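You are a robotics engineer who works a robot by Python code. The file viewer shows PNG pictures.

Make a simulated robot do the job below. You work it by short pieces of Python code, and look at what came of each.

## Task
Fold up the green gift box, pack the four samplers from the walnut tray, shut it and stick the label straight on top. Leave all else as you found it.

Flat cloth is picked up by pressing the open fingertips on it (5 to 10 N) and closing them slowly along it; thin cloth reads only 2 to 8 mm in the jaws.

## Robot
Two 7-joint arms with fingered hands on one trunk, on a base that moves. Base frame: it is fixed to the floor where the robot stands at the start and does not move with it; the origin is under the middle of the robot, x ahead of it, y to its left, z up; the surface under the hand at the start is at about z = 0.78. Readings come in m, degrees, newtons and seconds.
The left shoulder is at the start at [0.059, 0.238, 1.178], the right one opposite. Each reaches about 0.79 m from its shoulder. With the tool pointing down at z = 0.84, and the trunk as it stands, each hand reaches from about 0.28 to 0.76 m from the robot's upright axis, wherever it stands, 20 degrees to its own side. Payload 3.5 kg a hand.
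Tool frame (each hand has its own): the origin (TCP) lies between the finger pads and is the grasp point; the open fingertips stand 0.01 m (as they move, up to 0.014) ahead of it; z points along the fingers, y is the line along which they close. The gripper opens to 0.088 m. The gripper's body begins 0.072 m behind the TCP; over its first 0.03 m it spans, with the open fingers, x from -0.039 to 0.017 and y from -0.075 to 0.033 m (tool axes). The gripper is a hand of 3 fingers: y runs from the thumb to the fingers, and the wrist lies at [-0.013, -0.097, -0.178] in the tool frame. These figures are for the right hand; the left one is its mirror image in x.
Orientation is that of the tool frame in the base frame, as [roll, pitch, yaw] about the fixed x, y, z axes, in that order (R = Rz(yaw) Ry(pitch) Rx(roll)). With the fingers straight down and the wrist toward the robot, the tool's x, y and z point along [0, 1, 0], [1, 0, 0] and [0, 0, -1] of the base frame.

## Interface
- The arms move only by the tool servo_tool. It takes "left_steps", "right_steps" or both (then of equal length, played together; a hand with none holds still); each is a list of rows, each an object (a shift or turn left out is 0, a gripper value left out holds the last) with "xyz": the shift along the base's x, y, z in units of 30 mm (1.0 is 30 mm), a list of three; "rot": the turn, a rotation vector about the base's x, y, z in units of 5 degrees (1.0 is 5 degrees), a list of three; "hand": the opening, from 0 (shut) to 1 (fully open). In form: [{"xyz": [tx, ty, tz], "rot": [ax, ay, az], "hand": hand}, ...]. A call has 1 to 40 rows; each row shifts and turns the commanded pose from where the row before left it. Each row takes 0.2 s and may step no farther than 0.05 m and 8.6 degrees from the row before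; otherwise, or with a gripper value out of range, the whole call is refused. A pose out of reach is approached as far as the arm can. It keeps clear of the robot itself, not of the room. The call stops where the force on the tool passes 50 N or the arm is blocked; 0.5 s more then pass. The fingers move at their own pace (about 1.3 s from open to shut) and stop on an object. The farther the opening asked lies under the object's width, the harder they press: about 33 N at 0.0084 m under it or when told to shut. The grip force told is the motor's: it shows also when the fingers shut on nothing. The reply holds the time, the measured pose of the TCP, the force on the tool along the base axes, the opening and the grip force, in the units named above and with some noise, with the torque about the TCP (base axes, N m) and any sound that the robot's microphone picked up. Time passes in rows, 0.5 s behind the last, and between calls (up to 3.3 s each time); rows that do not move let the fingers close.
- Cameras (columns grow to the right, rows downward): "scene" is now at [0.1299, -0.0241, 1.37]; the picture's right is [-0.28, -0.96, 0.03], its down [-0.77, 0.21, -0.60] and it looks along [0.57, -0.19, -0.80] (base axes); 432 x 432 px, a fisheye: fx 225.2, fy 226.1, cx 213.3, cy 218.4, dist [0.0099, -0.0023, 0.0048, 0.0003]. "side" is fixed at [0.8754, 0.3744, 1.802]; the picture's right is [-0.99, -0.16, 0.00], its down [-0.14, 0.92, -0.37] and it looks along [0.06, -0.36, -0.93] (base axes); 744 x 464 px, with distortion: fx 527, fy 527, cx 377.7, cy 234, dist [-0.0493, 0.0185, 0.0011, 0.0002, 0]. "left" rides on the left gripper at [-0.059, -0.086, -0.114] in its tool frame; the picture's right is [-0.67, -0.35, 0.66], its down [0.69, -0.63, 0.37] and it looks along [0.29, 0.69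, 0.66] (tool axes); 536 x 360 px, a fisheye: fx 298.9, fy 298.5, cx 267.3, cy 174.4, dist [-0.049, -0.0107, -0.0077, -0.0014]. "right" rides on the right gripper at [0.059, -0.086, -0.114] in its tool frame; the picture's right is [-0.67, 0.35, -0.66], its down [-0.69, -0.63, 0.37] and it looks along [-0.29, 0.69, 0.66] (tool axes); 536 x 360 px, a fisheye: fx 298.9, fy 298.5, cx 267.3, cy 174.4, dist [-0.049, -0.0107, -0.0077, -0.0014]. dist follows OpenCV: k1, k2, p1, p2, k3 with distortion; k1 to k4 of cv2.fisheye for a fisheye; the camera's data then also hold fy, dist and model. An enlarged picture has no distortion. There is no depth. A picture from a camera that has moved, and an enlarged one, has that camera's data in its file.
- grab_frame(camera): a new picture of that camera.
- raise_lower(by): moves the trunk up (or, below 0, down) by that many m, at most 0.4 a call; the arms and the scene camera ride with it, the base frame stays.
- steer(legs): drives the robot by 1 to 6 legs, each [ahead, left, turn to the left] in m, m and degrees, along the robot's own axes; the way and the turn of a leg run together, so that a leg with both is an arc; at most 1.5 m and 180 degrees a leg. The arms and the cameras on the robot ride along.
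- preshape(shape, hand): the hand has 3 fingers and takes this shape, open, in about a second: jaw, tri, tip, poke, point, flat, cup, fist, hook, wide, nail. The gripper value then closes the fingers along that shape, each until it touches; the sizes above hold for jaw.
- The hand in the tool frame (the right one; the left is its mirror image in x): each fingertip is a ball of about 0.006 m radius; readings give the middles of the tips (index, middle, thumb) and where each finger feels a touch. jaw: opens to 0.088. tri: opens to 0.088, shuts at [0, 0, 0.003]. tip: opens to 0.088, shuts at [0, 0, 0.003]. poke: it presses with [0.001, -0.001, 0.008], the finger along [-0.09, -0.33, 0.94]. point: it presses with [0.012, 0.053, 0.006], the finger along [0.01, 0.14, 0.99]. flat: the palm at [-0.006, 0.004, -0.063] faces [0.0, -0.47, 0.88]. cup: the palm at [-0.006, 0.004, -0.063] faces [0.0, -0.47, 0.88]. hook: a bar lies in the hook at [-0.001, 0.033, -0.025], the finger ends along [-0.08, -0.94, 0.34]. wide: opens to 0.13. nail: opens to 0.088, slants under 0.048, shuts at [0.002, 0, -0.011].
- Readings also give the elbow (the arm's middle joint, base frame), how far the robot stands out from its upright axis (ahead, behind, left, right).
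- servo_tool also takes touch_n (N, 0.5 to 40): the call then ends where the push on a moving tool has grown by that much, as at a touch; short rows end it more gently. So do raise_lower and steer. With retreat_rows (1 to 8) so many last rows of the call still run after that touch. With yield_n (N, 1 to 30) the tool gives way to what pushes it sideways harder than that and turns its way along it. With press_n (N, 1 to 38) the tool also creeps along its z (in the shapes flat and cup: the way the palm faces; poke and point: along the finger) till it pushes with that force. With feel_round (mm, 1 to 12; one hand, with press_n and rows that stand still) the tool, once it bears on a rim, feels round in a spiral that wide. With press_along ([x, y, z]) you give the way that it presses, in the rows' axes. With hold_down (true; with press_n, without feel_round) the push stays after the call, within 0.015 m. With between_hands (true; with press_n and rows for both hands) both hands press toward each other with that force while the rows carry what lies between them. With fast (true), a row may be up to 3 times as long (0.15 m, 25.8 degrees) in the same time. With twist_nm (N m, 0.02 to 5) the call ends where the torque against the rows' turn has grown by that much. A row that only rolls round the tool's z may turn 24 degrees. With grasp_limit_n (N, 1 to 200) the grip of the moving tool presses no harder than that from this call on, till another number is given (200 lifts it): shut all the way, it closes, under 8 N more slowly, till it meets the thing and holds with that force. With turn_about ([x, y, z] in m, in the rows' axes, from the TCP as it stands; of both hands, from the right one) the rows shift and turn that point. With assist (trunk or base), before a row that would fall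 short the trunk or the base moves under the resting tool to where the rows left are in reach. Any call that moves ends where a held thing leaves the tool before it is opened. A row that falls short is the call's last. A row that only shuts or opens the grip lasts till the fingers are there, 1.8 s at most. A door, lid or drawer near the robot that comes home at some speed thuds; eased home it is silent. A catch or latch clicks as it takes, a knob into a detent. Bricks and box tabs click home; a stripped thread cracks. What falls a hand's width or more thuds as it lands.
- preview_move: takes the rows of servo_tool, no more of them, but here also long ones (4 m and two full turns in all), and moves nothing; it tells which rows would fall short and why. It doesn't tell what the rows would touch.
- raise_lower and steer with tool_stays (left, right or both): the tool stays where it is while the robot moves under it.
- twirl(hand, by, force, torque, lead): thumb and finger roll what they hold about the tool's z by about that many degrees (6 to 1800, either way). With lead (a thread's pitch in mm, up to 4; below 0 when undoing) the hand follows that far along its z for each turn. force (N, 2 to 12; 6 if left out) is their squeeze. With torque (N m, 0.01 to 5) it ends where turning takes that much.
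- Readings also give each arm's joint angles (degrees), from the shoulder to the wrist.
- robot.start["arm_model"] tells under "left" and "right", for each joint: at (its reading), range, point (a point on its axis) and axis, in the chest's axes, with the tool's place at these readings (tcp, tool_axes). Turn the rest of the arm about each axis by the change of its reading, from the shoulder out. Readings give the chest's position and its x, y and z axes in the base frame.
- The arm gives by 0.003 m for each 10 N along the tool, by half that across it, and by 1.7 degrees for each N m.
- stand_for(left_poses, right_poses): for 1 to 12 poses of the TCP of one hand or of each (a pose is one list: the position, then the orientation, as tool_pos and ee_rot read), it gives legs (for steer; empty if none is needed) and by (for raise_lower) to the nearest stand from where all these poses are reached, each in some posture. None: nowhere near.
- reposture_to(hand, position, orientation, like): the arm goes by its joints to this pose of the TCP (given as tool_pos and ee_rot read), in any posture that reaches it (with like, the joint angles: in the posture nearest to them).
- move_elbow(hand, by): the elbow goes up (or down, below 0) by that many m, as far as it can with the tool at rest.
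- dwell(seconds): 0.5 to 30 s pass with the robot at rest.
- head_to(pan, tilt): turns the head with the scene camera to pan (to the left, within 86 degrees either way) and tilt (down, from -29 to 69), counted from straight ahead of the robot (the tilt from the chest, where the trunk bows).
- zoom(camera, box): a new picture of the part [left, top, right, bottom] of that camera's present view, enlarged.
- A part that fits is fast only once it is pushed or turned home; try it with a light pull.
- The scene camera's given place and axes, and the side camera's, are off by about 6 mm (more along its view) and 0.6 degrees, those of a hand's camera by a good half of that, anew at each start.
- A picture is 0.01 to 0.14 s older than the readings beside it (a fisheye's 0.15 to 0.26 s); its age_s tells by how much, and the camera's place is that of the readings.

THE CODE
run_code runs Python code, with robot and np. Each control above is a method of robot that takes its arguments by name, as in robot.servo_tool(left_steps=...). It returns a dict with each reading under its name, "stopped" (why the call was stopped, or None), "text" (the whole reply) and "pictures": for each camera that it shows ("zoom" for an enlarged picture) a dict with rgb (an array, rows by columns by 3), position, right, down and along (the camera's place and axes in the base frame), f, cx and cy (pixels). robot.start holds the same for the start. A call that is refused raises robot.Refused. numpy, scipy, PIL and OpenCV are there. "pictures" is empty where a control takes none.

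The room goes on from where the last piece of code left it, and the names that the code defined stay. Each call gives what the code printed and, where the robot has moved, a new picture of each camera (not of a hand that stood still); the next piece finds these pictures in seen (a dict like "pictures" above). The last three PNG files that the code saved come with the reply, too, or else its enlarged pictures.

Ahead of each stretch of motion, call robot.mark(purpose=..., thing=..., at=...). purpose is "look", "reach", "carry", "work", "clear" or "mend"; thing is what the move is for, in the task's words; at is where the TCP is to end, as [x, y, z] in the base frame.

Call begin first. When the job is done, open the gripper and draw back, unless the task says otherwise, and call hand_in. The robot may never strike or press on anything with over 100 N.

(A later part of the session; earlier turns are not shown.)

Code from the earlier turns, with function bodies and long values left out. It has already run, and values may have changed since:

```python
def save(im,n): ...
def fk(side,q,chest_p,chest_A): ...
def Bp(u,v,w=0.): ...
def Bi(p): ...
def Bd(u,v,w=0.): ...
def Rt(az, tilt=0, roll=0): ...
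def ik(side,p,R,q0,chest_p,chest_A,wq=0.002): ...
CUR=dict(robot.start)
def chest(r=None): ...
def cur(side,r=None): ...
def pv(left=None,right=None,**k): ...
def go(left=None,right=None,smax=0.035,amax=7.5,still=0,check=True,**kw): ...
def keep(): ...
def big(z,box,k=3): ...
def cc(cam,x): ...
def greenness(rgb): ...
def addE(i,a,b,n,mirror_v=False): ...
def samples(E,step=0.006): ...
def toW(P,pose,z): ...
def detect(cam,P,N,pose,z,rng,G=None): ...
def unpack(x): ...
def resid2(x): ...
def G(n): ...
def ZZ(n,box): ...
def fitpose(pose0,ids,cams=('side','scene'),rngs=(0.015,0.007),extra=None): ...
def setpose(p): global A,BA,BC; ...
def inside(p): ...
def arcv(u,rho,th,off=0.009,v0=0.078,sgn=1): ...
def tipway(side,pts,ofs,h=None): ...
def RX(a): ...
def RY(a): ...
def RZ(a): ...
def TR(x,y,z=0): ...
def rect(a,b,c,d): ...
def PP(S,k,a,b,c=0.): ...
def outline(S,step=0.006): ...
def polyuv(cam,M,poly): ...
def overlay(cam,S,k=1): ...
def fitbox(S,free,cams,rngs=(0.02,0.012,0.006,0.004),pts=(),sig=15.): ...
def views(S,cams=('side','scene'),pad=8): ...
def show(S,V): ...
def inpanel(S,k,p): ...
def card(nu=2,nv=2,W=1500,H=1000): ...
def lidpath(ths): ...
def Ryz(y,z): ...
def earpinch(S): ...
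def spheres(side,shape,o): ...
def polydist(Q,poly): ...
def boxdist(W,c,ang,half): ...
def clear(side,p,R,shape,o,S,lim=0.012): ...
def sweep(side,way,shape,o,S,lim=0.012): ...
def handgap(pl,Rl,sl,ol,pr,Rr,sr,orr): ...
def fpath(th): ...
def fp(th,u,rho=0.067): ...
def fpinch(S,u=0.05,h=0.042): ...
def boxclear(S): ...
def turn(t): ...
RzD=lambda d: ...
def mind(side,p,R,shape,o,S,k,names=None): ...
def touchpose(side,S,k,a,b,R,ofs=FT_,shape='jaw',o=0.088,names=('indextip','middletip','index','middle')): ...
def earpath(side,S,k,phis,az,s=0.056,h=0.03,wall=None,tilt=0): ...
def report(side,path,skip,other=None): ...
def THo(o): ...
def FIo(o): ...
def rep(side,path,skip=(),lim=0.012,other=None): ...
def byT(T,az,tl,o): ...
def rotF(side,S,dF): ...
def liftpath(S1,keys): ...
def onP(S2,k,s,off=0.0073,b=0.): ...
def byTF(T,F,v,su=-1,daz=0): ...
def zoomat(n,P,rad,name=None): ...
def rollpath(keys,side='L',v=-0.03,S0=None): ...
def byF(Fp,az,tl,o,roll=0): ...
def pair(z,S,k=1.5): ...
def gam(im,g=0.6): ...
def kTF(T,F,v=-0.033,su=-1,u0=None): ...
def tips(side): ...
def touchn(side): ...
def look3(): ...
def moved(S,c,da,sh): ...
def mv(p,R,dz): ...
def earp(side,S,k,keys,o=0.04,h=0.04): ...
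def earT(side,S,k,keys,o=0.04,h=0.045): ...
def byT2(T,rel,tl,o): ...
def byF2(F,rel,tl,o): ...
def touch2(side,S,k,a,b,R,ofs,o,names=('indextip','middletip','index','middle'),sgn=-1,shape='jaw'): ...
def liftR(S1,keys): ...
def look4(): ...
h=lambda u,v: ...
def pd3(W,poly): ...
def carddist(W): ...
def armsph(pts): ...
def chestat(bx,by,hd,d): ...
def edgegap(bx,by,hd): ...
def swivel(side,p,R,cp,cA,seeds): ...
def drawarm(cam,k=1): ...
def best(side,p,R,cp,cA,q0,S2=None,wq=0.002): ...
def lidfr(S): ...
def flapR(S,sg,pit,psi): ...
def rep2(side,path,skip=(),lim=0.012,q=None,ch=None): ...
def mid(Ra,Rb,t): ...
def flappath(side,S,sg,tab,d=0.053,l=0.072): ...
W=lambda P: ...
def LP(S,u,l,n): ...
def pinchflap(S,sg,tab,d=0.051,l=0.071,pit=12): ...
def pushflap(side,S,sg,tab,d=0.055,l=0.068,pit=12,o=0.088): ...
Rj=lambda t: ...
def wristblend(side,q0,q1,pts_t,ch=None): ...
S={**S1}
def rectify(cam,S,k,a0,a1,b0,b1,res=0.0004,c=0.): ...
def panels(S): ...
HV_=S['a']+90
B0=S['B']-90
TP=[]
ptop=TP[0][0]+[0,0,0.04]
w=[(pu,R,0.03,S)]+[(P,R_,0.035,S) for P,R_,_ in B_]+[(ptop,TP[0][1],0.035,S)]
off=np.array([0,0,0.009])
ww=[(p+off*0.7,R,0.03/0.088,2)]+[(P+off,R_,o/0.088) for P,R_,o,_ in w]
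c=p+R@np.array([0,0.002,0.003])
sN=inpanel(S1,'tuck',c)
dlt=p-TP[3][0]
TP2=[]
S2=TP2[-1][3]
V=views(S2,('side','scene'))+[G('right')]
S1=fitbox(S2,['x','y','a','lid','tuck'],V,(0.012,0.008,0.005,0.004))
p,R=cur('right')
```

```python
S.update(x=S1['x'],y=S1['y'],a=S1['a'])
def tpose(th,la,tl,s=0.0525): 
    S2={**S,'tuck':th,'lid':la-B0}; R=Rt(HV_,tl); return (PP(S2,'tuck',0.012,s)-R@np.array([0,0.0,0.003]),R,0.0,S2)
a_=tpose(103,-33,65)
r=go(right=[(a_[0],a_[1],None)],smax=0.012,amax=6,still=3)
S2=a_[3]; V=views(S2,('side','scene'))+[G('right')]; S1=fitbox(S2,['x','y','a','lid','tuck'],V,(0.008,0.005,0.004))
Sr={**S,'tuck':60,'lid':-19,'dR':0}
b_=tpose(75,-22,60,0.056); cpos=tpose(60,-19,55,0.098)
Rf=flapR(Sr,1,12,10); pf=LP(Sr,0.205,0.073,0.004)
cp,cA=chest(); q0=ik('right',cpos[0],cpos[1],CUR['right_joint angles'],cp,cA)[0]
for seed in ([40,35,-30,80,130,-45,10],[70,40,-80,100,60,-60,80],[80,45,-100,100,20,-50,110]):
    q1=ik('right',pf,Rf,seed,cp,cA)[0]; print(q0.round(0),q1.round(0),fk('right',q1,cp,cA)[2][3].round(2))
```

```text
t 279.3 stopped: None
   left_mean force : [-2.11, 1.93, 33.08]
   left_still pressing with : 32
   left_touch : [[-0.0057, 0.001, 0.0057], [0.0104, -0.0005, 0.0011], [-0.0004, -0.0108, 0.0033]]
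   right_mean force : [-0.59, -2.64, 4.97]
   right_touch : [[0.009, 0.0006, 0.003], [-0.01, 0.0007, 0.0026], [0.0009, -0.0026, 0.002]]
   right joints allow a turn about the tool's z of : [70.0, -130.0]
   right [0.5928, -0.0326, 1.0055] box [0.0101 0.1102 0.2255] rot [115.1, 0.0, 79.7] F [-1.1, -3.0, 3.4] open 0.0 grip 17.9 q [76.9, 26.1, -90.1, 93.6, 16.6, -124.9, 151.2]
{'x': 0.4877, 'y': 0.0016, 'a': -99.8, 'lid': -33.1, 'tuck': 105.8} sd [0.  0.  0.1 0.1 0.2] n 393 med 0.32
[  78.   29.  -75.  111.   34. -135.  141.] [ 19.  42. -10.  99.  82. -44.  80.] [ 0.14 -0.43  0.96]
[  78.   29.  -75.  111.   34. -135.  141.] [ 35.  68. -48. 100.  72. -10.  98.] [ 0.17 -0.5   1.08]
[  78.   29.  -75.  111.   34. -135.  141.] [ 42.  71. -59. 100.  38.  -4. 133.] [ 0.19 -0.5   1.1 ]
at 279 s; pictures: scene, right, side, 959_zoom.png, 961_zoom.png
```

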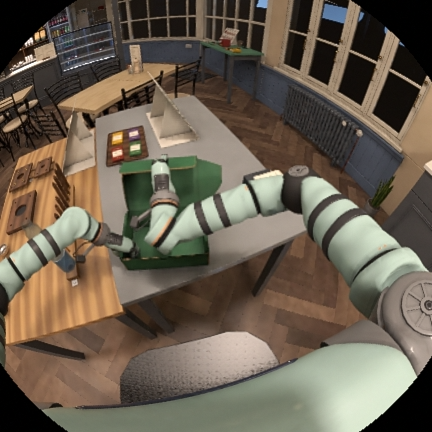

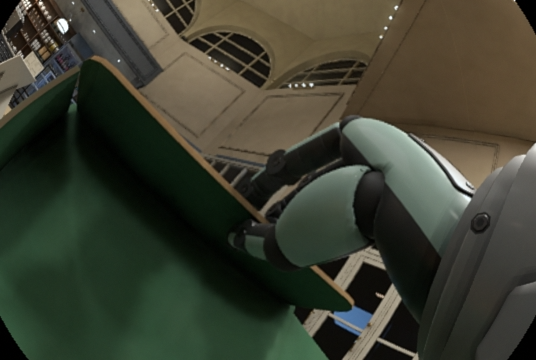

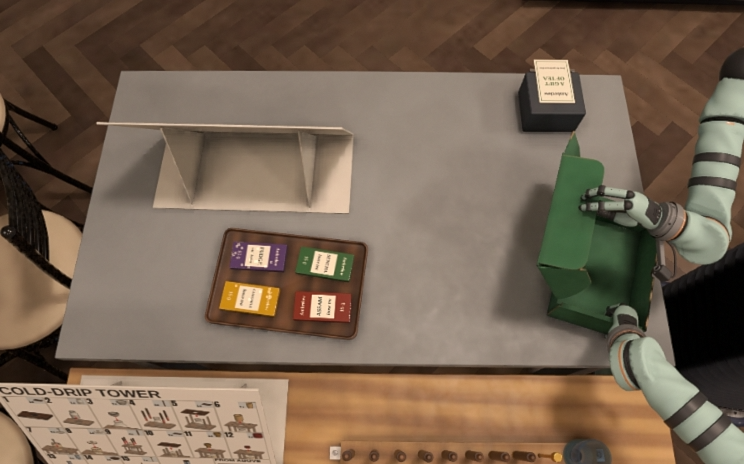

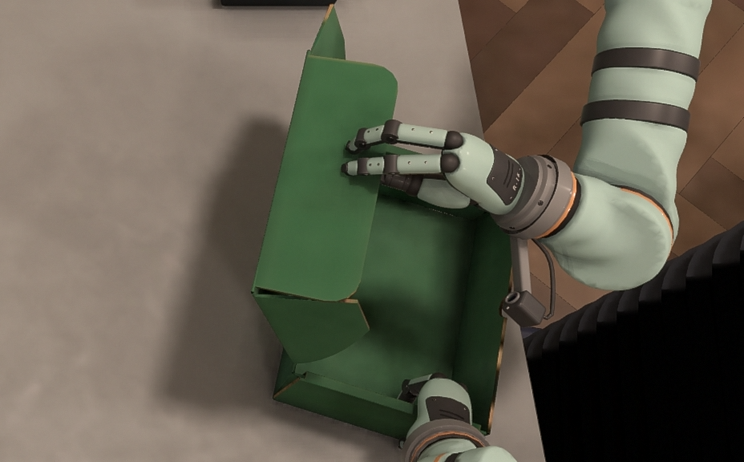

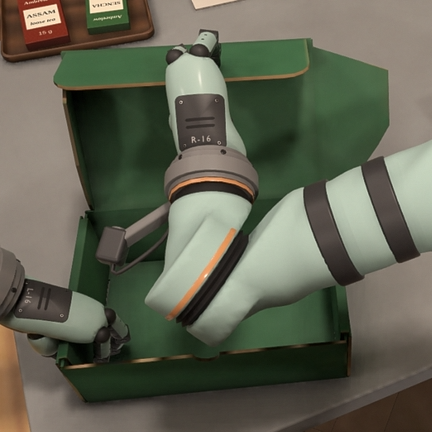

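```python
Sr={**S,'x':0.487,'y':-0.0005,'tuck':62,'lid':-19.5,'dR':0}
b_=tpose(85,-26,62); b2=tpose(66,-21,58,0.062); cpos=tpose(62,-19.5,55,0.1)
Rf=flapR(Sr,1,12,8); pf=LP(Sr,0.203,0.072,0.002)
w=[(b_[0],b_[1],0.012,b_[3]),(b2[0],b2[1],0.03,b2[3]),(cpos[0],cpos[1],0.035,Sr),(Bp(0.11,0.025,0.255),mid(cpos[1],Rf,0.35),0.04,Sr),(Bp(0.19,0.05,0.19),mid(cpos[1],Rf,0.75),0.04,Sr),(Bp(0.21,0.085,0.155),mid(cpos[1],Rf,0.95),0.04,Sr),(pf,Rf,0.04,Sr)]
q=rep2('right',w)
for i in range(3,len(w)):
    for t in (0.33,0.66): print(i,{a+'/'+b:round(v*1000) for (a,b),v in clear('right',w[i-1][0]*(1-t)+w[i][0]*t,mid(w[i-1][1],w[i][1],t),'jaw',0.04,Sr,0.015).items()},end=' ')
PFr=pinchflap(Sr,1,[(0,0,8),(12,7,25),(25,8,38),(40,7,50),(55,5,59),(68,2,64),(82,-2,70)])
QFr=pushflap('right',Sr,1,[(84,-2,68),(100,-3,65),(118,-5,62),(134,-8,62),(146,-10,62)],d=0.056,l=0.065)
print(); rep2('right',PFr+QFr,q=q)
```

```text
T [0.009 0.092 0.232] o 0.012 ik 0.0 [  78.   28.  -87.   98.   21. -126.  148.] elb [ 0.35 -0.28  1.1 ] {'index/tuck': 7, 'indextip/tuck': 3, 'middle/tuck': 7, 'middletip/tuck': 3, 'thumb/tuck': 11, 'thumbtip/tuck': 4} 0.084
T [0.009 0.076 0.247] o 0.03 ik 0.0 [  79.   29.  -83.  104.   27. -128.  144.] elb [ 0.35 -0.29  1.11] {'indextip/tuck': 12, 'middletip/tuck': 12} 0.104
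T [0.009 0.046 0.277] o 0.035 ik 0.0 [  77.   29.  -75.  111.   34. -136.  141.] elb [ 0.35 -0.29  1.11] {} 0.132
T [0.103 0.004 0.241] o 0.04 ik 0.0 [  64.   56.  -67.  136.   34. -110.  155.] elb [ 0.28 -0.43  1.11] {} 0.242
T [0.182 0.025 0.19 ] o 0.04 ik 0.0 [ 44.  79. -58. 124.  16. -39. 158.] elb [ 0.17 -0.51  1.14] {} 0.29
T [0.204 0.06  0.162] o 0.04 ik 0.0 [ 43.  75. -60. 105.  14.  -5. 156.] elb [ 0.18 -0.51  1.12] {} 0.31
T [0.195 0.077 0.156] o 0.04 ik 0.0 [ 47.  72. -65.  98.  15.   1. 157.] elb [ 0.2  -0.5   1.11] {} 0.305
3 {} 3 {} 4 {} 4 {} 5 {} 5 {} 6 {} 6 {} 
T [0.159 0.097 0.149] o 0.0 ik 0.0 [ 49.  67. -65.  99.  16.  -6. 158.] elb [ 0.21 -0.48  1.1 ] {'index/dR': 0, 'indextip/dR': -2, 'middle/dR': 0, 'middletip/dR': -3, 'thumb/dR': 7, 'thumbtip/dR': -2} 0.278
T [0.156 0.078 0.153] o 0.0 ik 0.0 [ 33.  60. -48. 113.   6. -41. 171.] elb [ 0.18 -0.48  1.04] {'index/dR': -2, 'indextip/dR': -2, 'middle/dR': -2, 'middletip/dR': -3, 'thumb/dR': 9, 'thumbtip/dR': -2} 0.27
T [0.151 0.066 0.155] o 0.0 ik 0.0 [ 26.  48. -40. 120.   7. -66. 171.] elb [ 0.16 -0.44  0.98] {'index/dR': -2, 'indextip/dR': -2, 'middle/dR': -2, 'middletip/dR': -3, 'thumb/dR': 9, 'thumbtip/dR': -2} 0.262
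T [0.143 0.057 0.157] o 0.0 ik 0.0 [ 23.  34. -37. 121.   6. -88. 171.] elb [ 0.16 -0.39  0.93] {'index/dR': -1, 'indextip/dR': -2, 'middle/dR': -1, 'middletip/dR': -3, 'thumb/dR': 8, 'thumbtip/dR': -2} 0.251
T [0.132 0.052 0.16 ] o 0.0 ik 0.0 [  23.   23.  -35.  120.    3. -102.  171.] elb [ 0.16 -0.33  0.91] {'index/dR': 1, 'indextip/dR': -2, 'middle/dR': 1, 'middletip/dR': -3, 'thumb/dR': 6, 'thumbtip/dR': -2} 0.233
T [0.122 0.051 0.163] o 0.0 ik 0.0 [  25.   15.  -34.  117.    3. -111.  171.] elb [ 0.16 -0.29  0.9 ] {'index/dR': 3, 'indextip/dR': -3, 'middle/dR': 4, 'middletip/dR': -2, 'thumb/dR': 3, 'thumbtip/dR': -3} 0.222
T [0.109 0.054 0.165] o 0.0 ik 0.0 [  27.    6.  -31.  112.    2. -120.  171.] elb [ 0.17 -0.24  0.9 ] {'index/dR': 5, 'indextip/dR': -3, 'middle/dR': 6, 'middletip/dR': -2, 'thumb/dR': 1, 'thumbtip/dR': -3} 0.209
T [0.03  0.015 0.174] o 0.088 ik 0.0 [  27.    1.  -35.  111.   -2. -121.  171.] elb [ 0.17 -0.21  0.9 ] {'index/dR': 9, 'indextip/dR': 0, 'middle/dR': 10, 'middletip/dR': 1} 0.149
T [0.017 0.01  0.178] o 0.088 ik 0.0 [  27.    0.  -35.  112.    0. -121.  170.] elb [ 0.17 -0.21  0.9 ] {'indextip/dR': 0, 'middletip/dR': 2} 0.14
T [0.002 0.012 0.181] o 0.088 ik 0.0 [  29.   -1.  -34.  110.    3. -120.  168.] elb [ 0.18 -0.2   0.9 ] {'indextip/dR': 0, 'middletip/dR': 2} 0.131
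T [-0.013  0.024  0.181] o 0.088 ik 0.0 [  32.   -4.  -31.  106.    5. -121.  167.] elb [ 0.19 -0.19  0.91] {'indextip/dR': 0, 'middletip/dR': 3} 0.124
T [-0.022  0.034  0.179] o 0.088 ik 0.0 [  35.   -6.  -29.  102.    7. -121.  167.] elb [ 0.2  -0.18  0.92] {'indextip/dR': 0, 'middletip/dR': 3} 0.121
at 279 s; pictures: none, as the robot has not moved
```

```python
PIT=27
Rf=flapR(Sr,1,PIT,8); PFr=pinchflap(Sr,1,[(0,0,8),(12,7,25),(25,8,38),(40,7,50),(55,5,59),(68,2,64),(82,-2,70)],pit=PIT,l=0.068)
pf=PFr[0][0]-Rf[:,2]*0.045
w=[(b_[0],b_[1],0.012,b_[3]),(b2[0],b2[1],0.03,b2[3]),(cpos[0],cpos[1],0.035,Sr),(Bp(0.11,0.03,0.258),mid(cpos[1],Rf,0.35),0.04,Sr),(Bp(0.185,0.06,0.205),mid(cpos[1],Rf,0.75),0.04,Sr),(pf+Bd(0.006,-0.012,0.008),mid(cpos[1],Rf,0.95),0.04,Sr),(pf,Rf,0.04,Sr)]
q=rep2('right',w)
for i in range(3,len(w)):
    for t in (0.33,0.66): print(i,{a+'/'+b:round(v*1000) for (a,b),v in clear('right',w[i-1][0]*(1-t)+w[i][0]*t,mid(w[i-1][1],w[i][1],t),'jaw',0.04,Sr,0.015).items()},end=' ')
QFr=pushflap('right',Sr,1,[(84,-2,68),(100,-3,65),(118,-5,62),(134,-8,62),(146,-10,62)],d=0.056,l=0.065,pit=PIT)
print(); rep2('right',PFr+QFr,q=q); pv(right=W(w+PFr+QFr),smax=0.04,amax=8.5)
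```

```text
T [0.009 0.092 0.232] o 0.012 ik 0.0 [  78.   28.  -87.   98.   21. -126.  148.] elb [ 0.35 -0.28  1.1 ] {'index/tuck': 7, 'indextip/tuck': 3, 'middle/tuck': 7, 'middletip/tuck': 3, 'thumb/tuck': 11, 'thumbtip/tuck': 4} 0.084
T [0.009 0.076 0.247] o 0.03 ik 0.0 [  79.   29.  -83.  104.   27. -128.  144.] elb [ 0.35 -0.29  1.11] {'indextip/tuck': 12, 'middletip/tuck': 12} 0.104
T [0.009 0.046 0.277] o 0.035 ik 0.0 [  77.   29.  -75.  111.   34. -136.  141.] elb [ 0.35 -0.29  1.11] {} 0.132
T [0.104 0.009 0.244] o 0.04 ik 0.0 [  65.   55.  -65.  134.   41. -114.  150.] elb [ 0.29 -0.42  1.11] {} 0.246
T [0.178 0.035 0.204] o 0.04 ik 0.0 [ 52.  78. -57. 124.  42. -48. 137.] elb [ 0.19 -0.5   1.15] {} 0.294
T [0.201 0.066 0.18 ] o 0.04 ik 0.0 [ 58.  79. -70. 106.  69. -19. 109.] elb [ 0.2  -0.5   1.16] {} 0.314
T [0.195 0.079 0.174] o 0.04 ik 0.0 [ 58.  75. -69. 100.  89. -18.  90.] elb [ 0.21 -0.49  1.15] {} 0.311
3 {} 3 {'indextip/tuck': 14, 'middletip/tuck': 13} 4 {} 4 {} 5 {} 5 {} 6 {} 6 {} 
T [0.158 0.096 0.146] o 0.0 ik 0.0 [ 53.  67. -63.  99.  72. -23. 105.] elb [ 0.23 -0.48  1.11] {'index/dR': 0, 'indextip/dR': -2, 'middle/dR': 0, 'middletip/dR': -3, 'thumb/dR': 7, 'thumbtip/dR': -2} 0.277
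T [0.156 0.077 0.15 ] o 0.0 ik 0.0 [ 34.  58. -41. 115.  35. -55. 144.] elb [ 0.19 -0.47  1.04] {'index/dR': -1, 'indextip/dR': -2, 'middle/dR': -2, 'middletip/dR': -4, 'thumb/dR': 8, 'thumbtip/dR': -2} 0.269
T [0.151 0.066 0.152] o 0.0 ik 0.0 [ 31.  49. -39. 121.  30. -81. 159.] elb [ 0.19 -0.44  1.  ] {'index/dR': -1, 'indextip/dR': -2, 'middle/dR': -2, 'middletip/dR': -4, 'thumb/dR': 8, 'thumbtip/dR': -2} 0.261
T [0.142 0.057 0.154] o 0.0 ik 0.0 [  31.   36.  -37.  122.   29. -105.  167.] elb [ 0.19 -0.39  0.96] {'index/dR': 0, 'indextip/dR': -2, 'middle/dR': -1, 'middletip/dR': -3, 'thumb/dR': 7, 'thumbtip/dR': -2} 0.251
T [0.132 0.051 0.157] o 0.0 ik 0.0 [  30.   24.  -34.  119.   27. -122.  171.] elb [ 0.2  -0.33  0.93] {'index/dR': 1, 'indextip/dR': -2, 'middle/dR': 1, 'middletip/dR': -3, 'thumb/dR': 6, 'thumbtip/dR': -2} 0.236
T [0.121 0.05  0.16 ] o 0.0 ik 0.0 [  31.   14.  -30.  116.   26. -131.  171.] elb [ 0.2  -0.28  0.92] {'index/dR': 3, 'indextip/dR': -3, 'middle/dR': 4, 'middletip/dR': -2, 'thumb/dR': 3, 'thumbtip/dR': -3} 0.225
T [0.109 0.053 0.163] o 0.0 ik 0.0 [  34.    4.  -26.  110.   23. -140.  171.] elb [ 0.2  -0.23  0.92] {'index/dR': 5, 'indextip/dR': -3, 'middle/dR': 6, 'middletip/dR': -2, 'thumb/dR': 1, 'thumbtip/dR': -3} 0.213
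T [0.03  0.015 0.174] o 0.088 ik 0.0 [  33.   -2.  -29.  109.   19. -141.  171.] elb [ 0.2  -0.2   0.92] {'index/dR': 9, 'indextip/dR': 0, 'middle/dR': 11, 'middletip/dR': 2} 0.15
T [0.017 0.01  0.178] o 0.088 ik 0.0 [  34.   -3.  -29.  109.   21. -140.  170.] elb [ 0.2  -0.19  0.92] {'indextip/dR': 0, 'middletip/dR': 4} 0.14
T [0.002 0.012 0.181] o 0.088 ik 0.0 [  36.   -4.  -28.  107.   23. -140.  168.] elb [ 0.21 -0.19  0.92] {'indextip/dR': 0, 'middletip/dR': 5} 0.132
T [-0.012  0.023  0.181] o 0.088 ik 0.0 [  39.   -6.  -25.  102.   25. -140.  168.] elb [ 0.22 -0.17  0.93] {'indextip/dR': 0, 'middletip/dR': 6} 0.125
T [-0.021  0.033  0.18 ] o 0.088 ik 0.0 [  42.   -7.  -23.   97.   26. -139.  168.] elb [ 0.23 -0.16  0.94] {'indextip/dR': 0, 'middletip/dR': 6} 0.122
every row is in reach
right fingertips at the last pose, as now bent (base frame): [[0.542, -0.037, 0.946], [0.531, -0.038, 0.938], [0.535, -0.028, 0.947]]
at 279 s; pictures: scene, side
```

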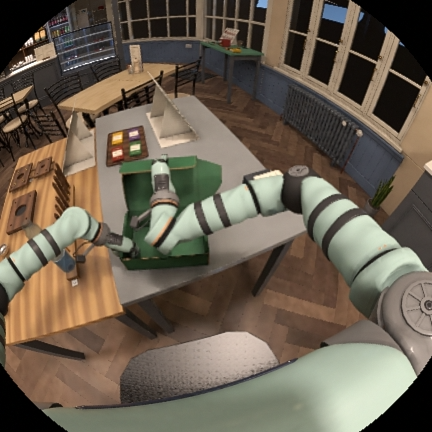

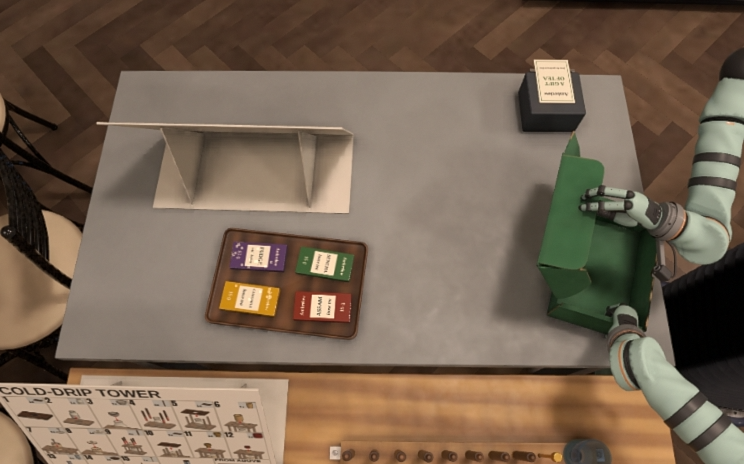

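```python
robot.mark(purpose='reach',thing='right dust flap of the gift box',at=PFr[0][0].tolist())
ww=[(w[0][0],w[0][1],None,2),(w[1][0],w[1][1],0.03/0.088,3)]+W(w[2:])
r=go(right=ww,smax=0.03,amax=8)
V=views(Sr,('side','scene'))+[G('right')]; S1=fitbox(Sr,['lid','tuck'],V,(0.015,0.01,0.006)); S1=fitbox(S1,['x','y','a','B','lid','tuck','dR','dL'],V,(0.006,0.005,0.004))
save(overlay(V[0],S1,1.5),'a.png');save(overlay(V[1],S1,2),'b.png');save(overlay(V[2],S1,2),'c.png')
```

```text
t 283.6 stopped: None
   left_still pressing with : 32
   left_touch : [[-0.0065, 0.0018, 0.0058], [0.0109, -0.0008, 0.0014], [0.0003, -0.0105, 0.0023]]
   right joints allow a turn about the tool's z of : [100.0, -130.0]
   right [0.5526, -0.2178, 0.9435] box [0.1995 0.1031 0.1635] rot [-144.8, -55.4, 41.7] F [0.3, 0.4, 0.0] open 0.0393 grip 0.2 q [66.7, 77.0, -82.4, 101.3, 85.8, -10.0, 93.6]
{'lid': -13.1, 'tuck': 70.7} sd [0.3 1.2] n 563 med 1.41
{'x': 0.4875, 'y': 0.0011, 'a': -99.7, 'B': 84.2, 'lid': -0.1, 'tuck': 56.4, 'dR': 1.6, 'dL': 104.0} sd [0.  0.  0.1 0.2 0.3 0.3 0.3 0.3] n 588 med 0.48
at 284 s; pictures: scene, right, side, a.png, b.png, c.png
```

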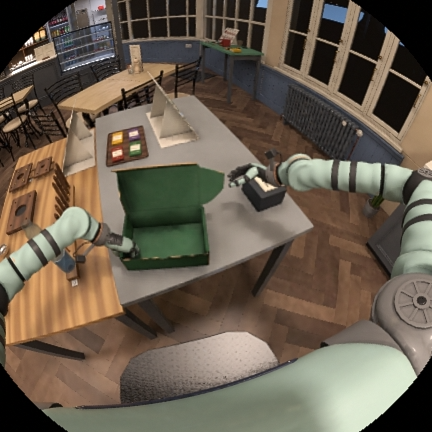

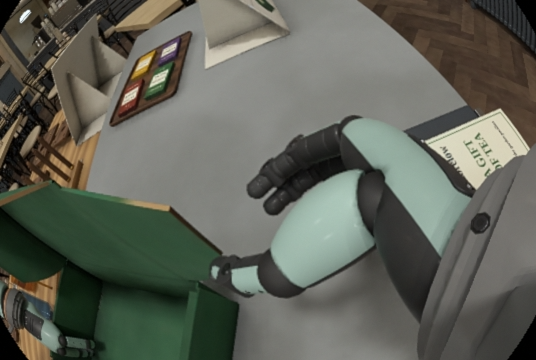

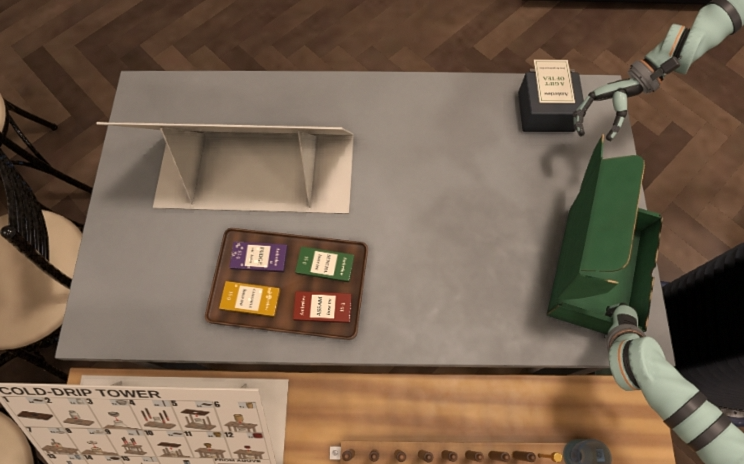

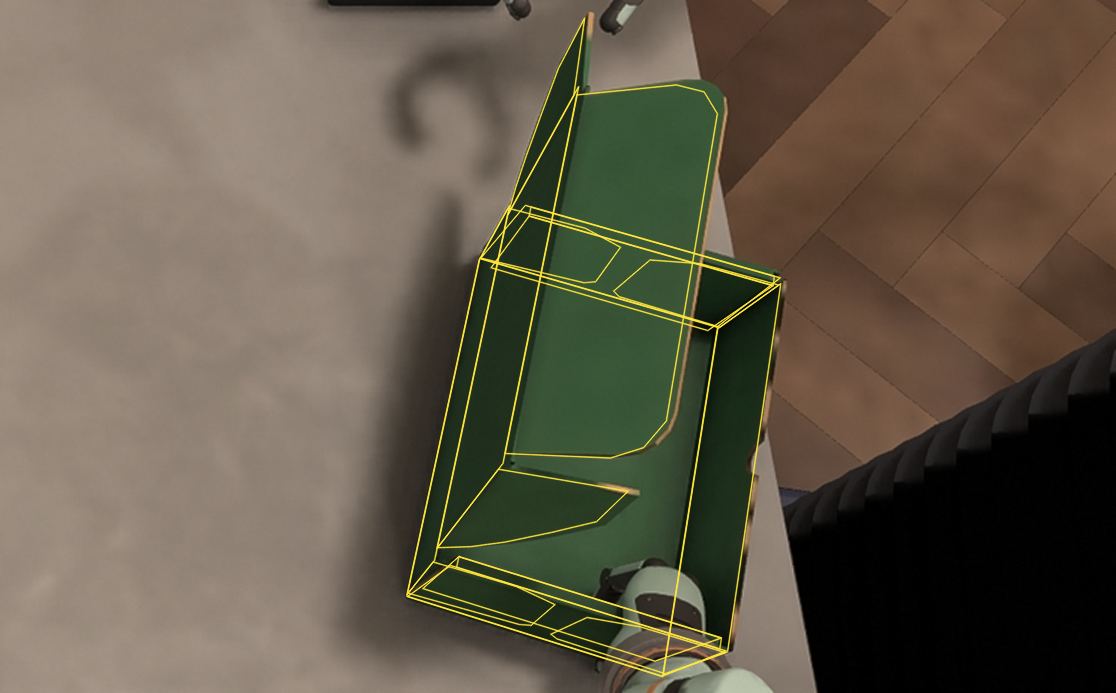

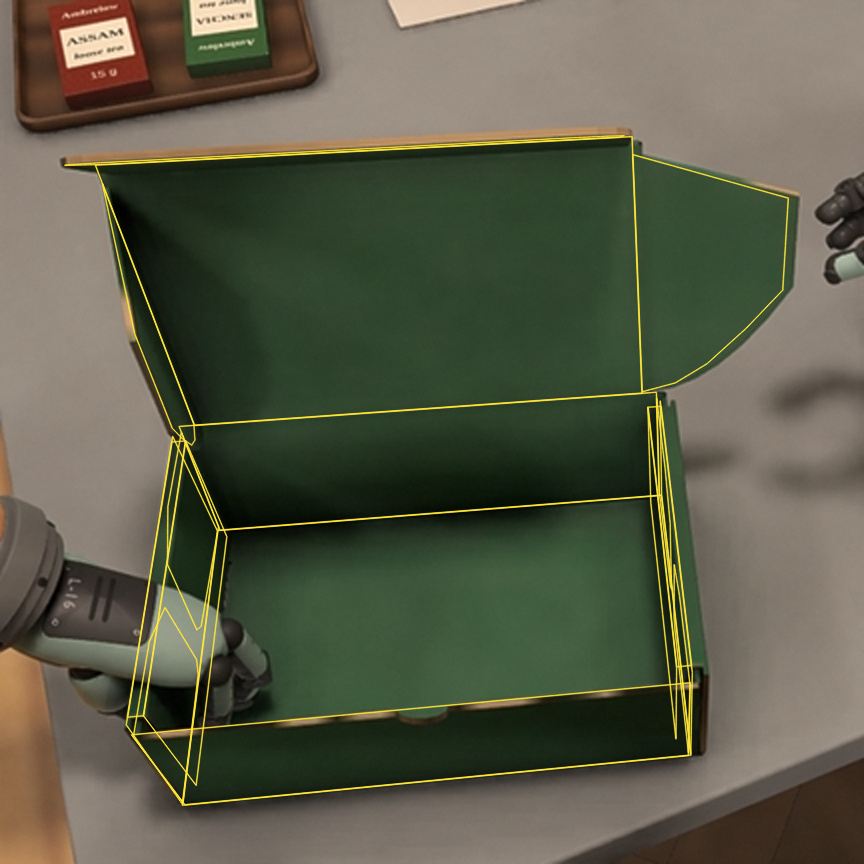

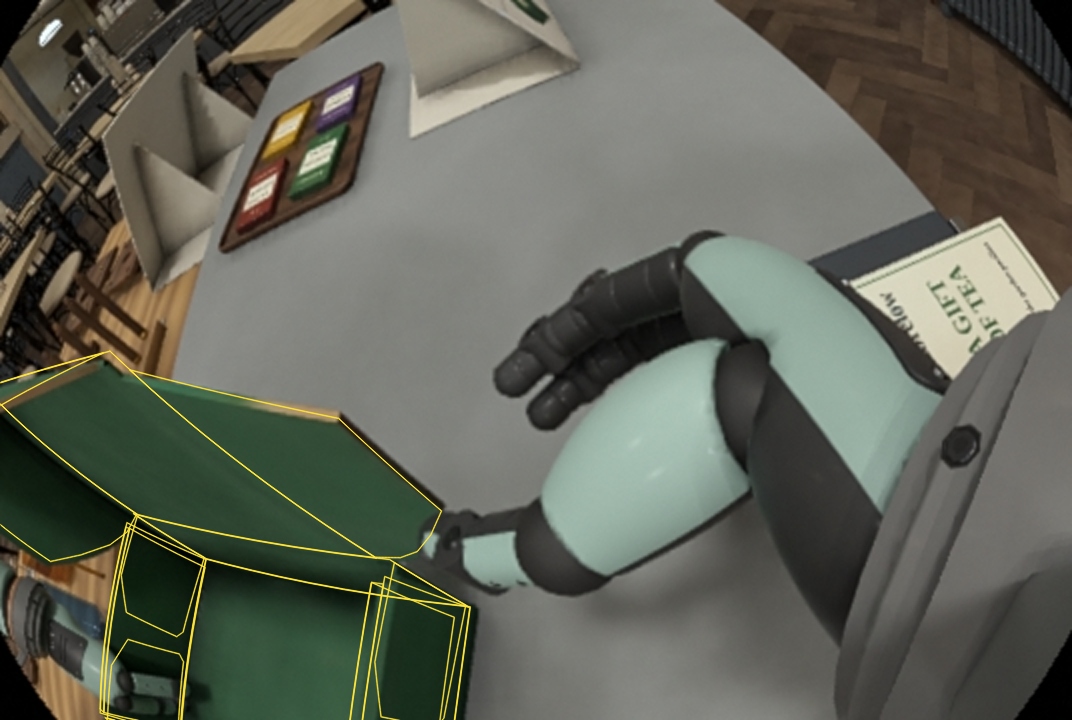

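```python
S={**S1,'y':-0.001,'B':85.5,'lid':-1.0,'x':0.487}; setpose([S['x'],S['y'],np.radians(S['a'])]); B0=S['B']-90
PFr=pinchflap(S,1,[(1,0,8),(12,7,25),(25,8,38),(40,5,50),(55,-3,58),(68,-14,63),(80,-26,68)],pit=PIT,l=0.068)
rep2('right',PFr); pv(right=W(PFr))
p0=PFr[0][0]; Rf=PFr[0][1]
r=go(right=[(p0-Rf[:,2]*0.028,Rf,0.035/0.088),(p0,Rf,0.018/0.088,2),(None,None,0.0,1)],smax=0.018,amax=6,grasp_limit_n=15)
print(CUR['right_fingertips'])
robot.mark(purpose='work',thing='right dust flap of the gift box',at=PFr[-1][0].tolist())
if CUR['right_grip_force']>5 and CUR['right_opening']<0.005:
    r=go(right=[(p,R,None) for p,R,_,_ in PFr[1:]],smax=0.011,amax=6)
    S2=PFr[-1][3]; V=views(S2,('side','scene'))+[G('right')]; S1=fitbox(S2,['x','y','a','lid','dR'],V,(0.012,0.008,0.005,0.004))
    save(overlay(V[0],S1,1.5),'a.png');save(overlay(V[1],S1,2),'b.png'); p,R=cur('right'); print(inpanel(S1,'dR',p+R@np.array([0,0.0,0.003])))
```

```text
T [0.162 0.084 0.148] o 0.0 ik 0.0 [ 36.  62. -45. 104.  45. -24. 111.] elb [ 0.19 -0.48  1.06] {'index/dR': 1, 'indextip/dR': -2, 'middle/dR': 0, 'middletip/dR': -3, 'thumb/dR': 6, 'thumbtip/dR': -2} 0.273
T [0.159 0.066 0.147] o 0.0 ik 0.0 [ 18.  43. -26. 116.  16. -49. 128.] elb [ 0.13 -0.43  0.96] {'index/dR': -1, 'indextip/dR': -2, 'middle/dR': -2, 'middletip/dR': -4, 'thumb/dR': 8, 'thumbtip/dR': -2} 0.264
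T [0.154 0.054 0.146] o 0.0 ik 0.0 [ 13.  29. -24. 120.   3. -64. 135.] elb [ 0.11 -0.37  0.91] {'index/dR': -1, 'indextip/dR': -2, 'middle/dR': -2, 'middletip/dR': -4, 'thumb/dR': 8, 'thumbtip/dR': -2} 0.256
T [0.146 0.047 0.148] o 0.0 ik 0.0 [ 13.  16. -24. 121.  -5. -80. 139.] elb [ 0.1  -0.31  0.89] {'index/dR': 0, 'indextip/dR': -2, 'middle/dR': -1, 'middletip/dR': -3, 'thumb/dR': 7, 'thumbtip/dR': -2} 0.244
T [0.135 0.049 0.154] o 0.0 ik 0.0 [ 17.   4. -21. 119.  -3. -97. 138.] elb [ 0.12 -0.24  0.88] {'index/dR': 2, 'indextip/dR': -2, 'middle/dR': 1, 'middletip/dR': -3, 'thumb/dR': 5, 'thumbtip/dR': -2} 0.233
T [0.125 0.059 0.161] o 0.0 ik 0.0 [  25.   -8.  -13.  113.   -0. -112.  136.] elb [ 0.16 -0.18  0.9 ] {'index/dR': 3, 'indextip/dR': -3, 'middle/dR': 4, 'middletip/dR': -2, 'thumb/dR': 3, 'thumbtip/dR': -3} 0.229
T [0.114 0.074 0.166] o 0.0 ik 0.0 [  36.  -17.   -2.  103.    0. -126.  136.] elb [ 0.2  -0.13  0.94] {'index/dR': 5, 'indextip/dR': -3, 'middle/dR': 6, 'middletip/dR': -2, 'thumb/dR': 1, 'thumbtip/dR': -3} 0.229
every row is in reach
right fingertips at the last pose, as now bent (base frame): [[0.551, -0.155, 0.94], [0.539, -0.156, 0.933], [0.538, -0.104, 0.949]]
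t 286.4 stopped: None
   left_still pressing with : 32
   left_touch : [[-0.0065, 0.0011, 0.0056], [0.0116, -0.0012, 0.0007], [-0.0001, -0.0099, 0.0029]]
   right_touch : [[0.0012, 0.0005, 0.0023], [-0.0102, 0.0005, 0.003], [0.0001, -0.0027, 0.0015]]
   right joints allow a turn about the tool's z of : [120.0, -360.0]
   right [0.5483, -0.1764, 0.928] box [0.1625 0.0901 0.148 ] rot [-168.2, -61.9, 62.1] F [1.3, 0.8, 1.5] open 0.0 grip 15.2 q [39.2, 64.7, -49.9, 105.6, 38.6, -21.4, 119.5]
[[0.0015, 0.0024, 0.0039], [-0.0085, 0.0034, 0.0028], [0.0003, -0.0067, 0.0024]]
t 289.7 stopped: None
   left_still pressing with : 32
   left_touch : [[-0.0051, 0.0011, 0.0056], [0.0107, -0.0022, 0.0012], [0.0003, -0.0105, 0.0034]]
   right_touch : [[0.0031, -0.0003, 0.003], [-0.0104, 0.0019, 0.0038], [-0.0014, -0.0028, 0.0027]]
   right joints allow a turn about the tool's z of : [0.0, -360.0]
   right [0.5407, -0.1336, 0.9462] box [0.1216 0.0753 0.1662] rot [-166.9, -32.5, 2.1] F [0.0, -2.2, -0.6] open 0.0 grip 14.8 q [37.0, -7.7, -10.0, 104.4, 17.3, -138.1, 151.7]
{'x': 0.4949, 'y': -0.0, 'a': -96.7, 'lid': -14.9, 'dR': 66.6} sd [0.  0.  0.1 0.1 0.6] n 372 med 0.55
[0.0509861  0.07267831 0.00445936]
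at 290 s; pictures: scene, right, side, a.png, b.png
```

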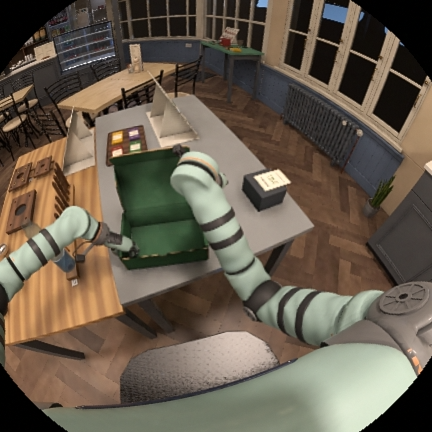

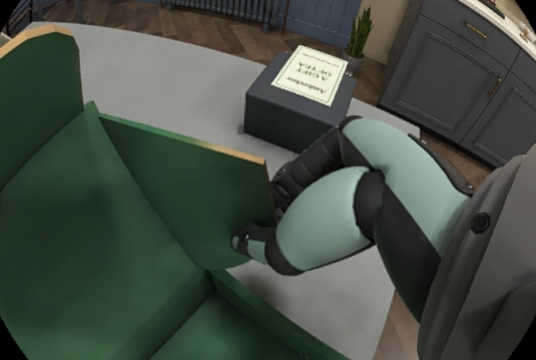

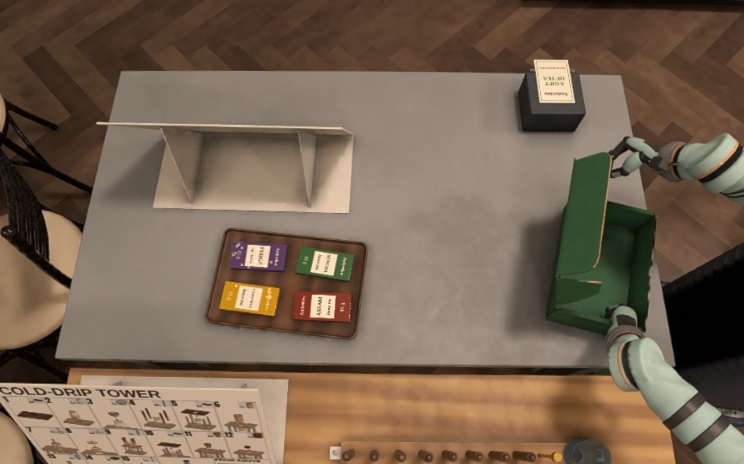

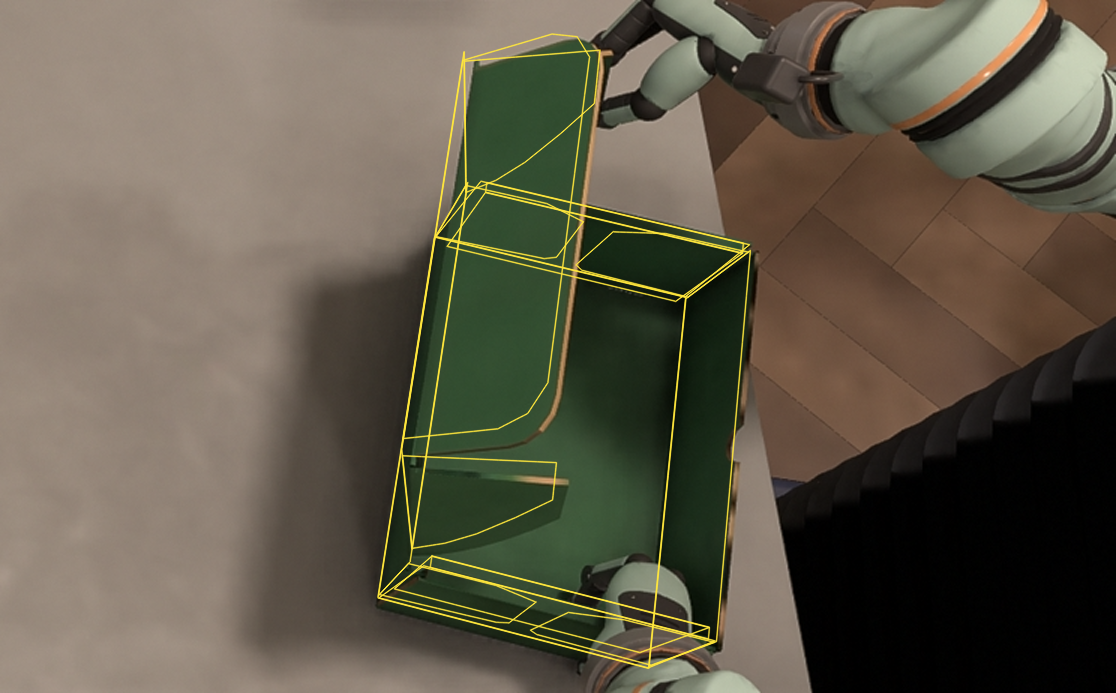

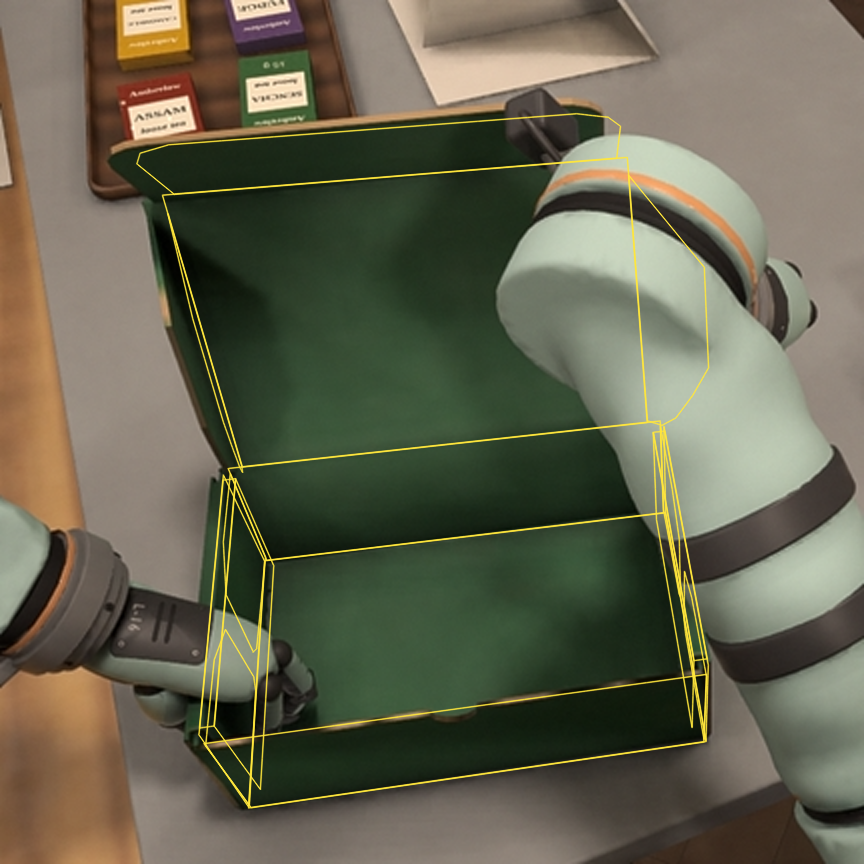

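```python
S1=fitbox(S1,['x','y','z','a','rx','ry','B','lid','dR'],V+[G('left')],(0.012,0.008,0.005,0.004))
save(overlay(V[0],S1,1.5),'a.png');save(overlay(V[1],S1,2),'b.png');save(overlay(V[2],S1,2),'c.png'); p,R=cur('right'); print(inpanel(S1,'dR',p+R@np.array([0,0.0,0.003])))
```

```text
{'x': 0.4967, 'y': 0.0047, 'z': 0.0027, 'a': -96.5, 'rx': 1.3, 'ry': -0.8, 'B': 88.3, 'lid': -19.1, 'dR': 58.7} sd [0.  0.  0.  0.1 0.1 0.1 0.5 0.7 0.7] n 732 med 0.68
[0.04875826 0.06776617 0.00215887]
at 290 s; pictures: a.png, b.png, c.png
```

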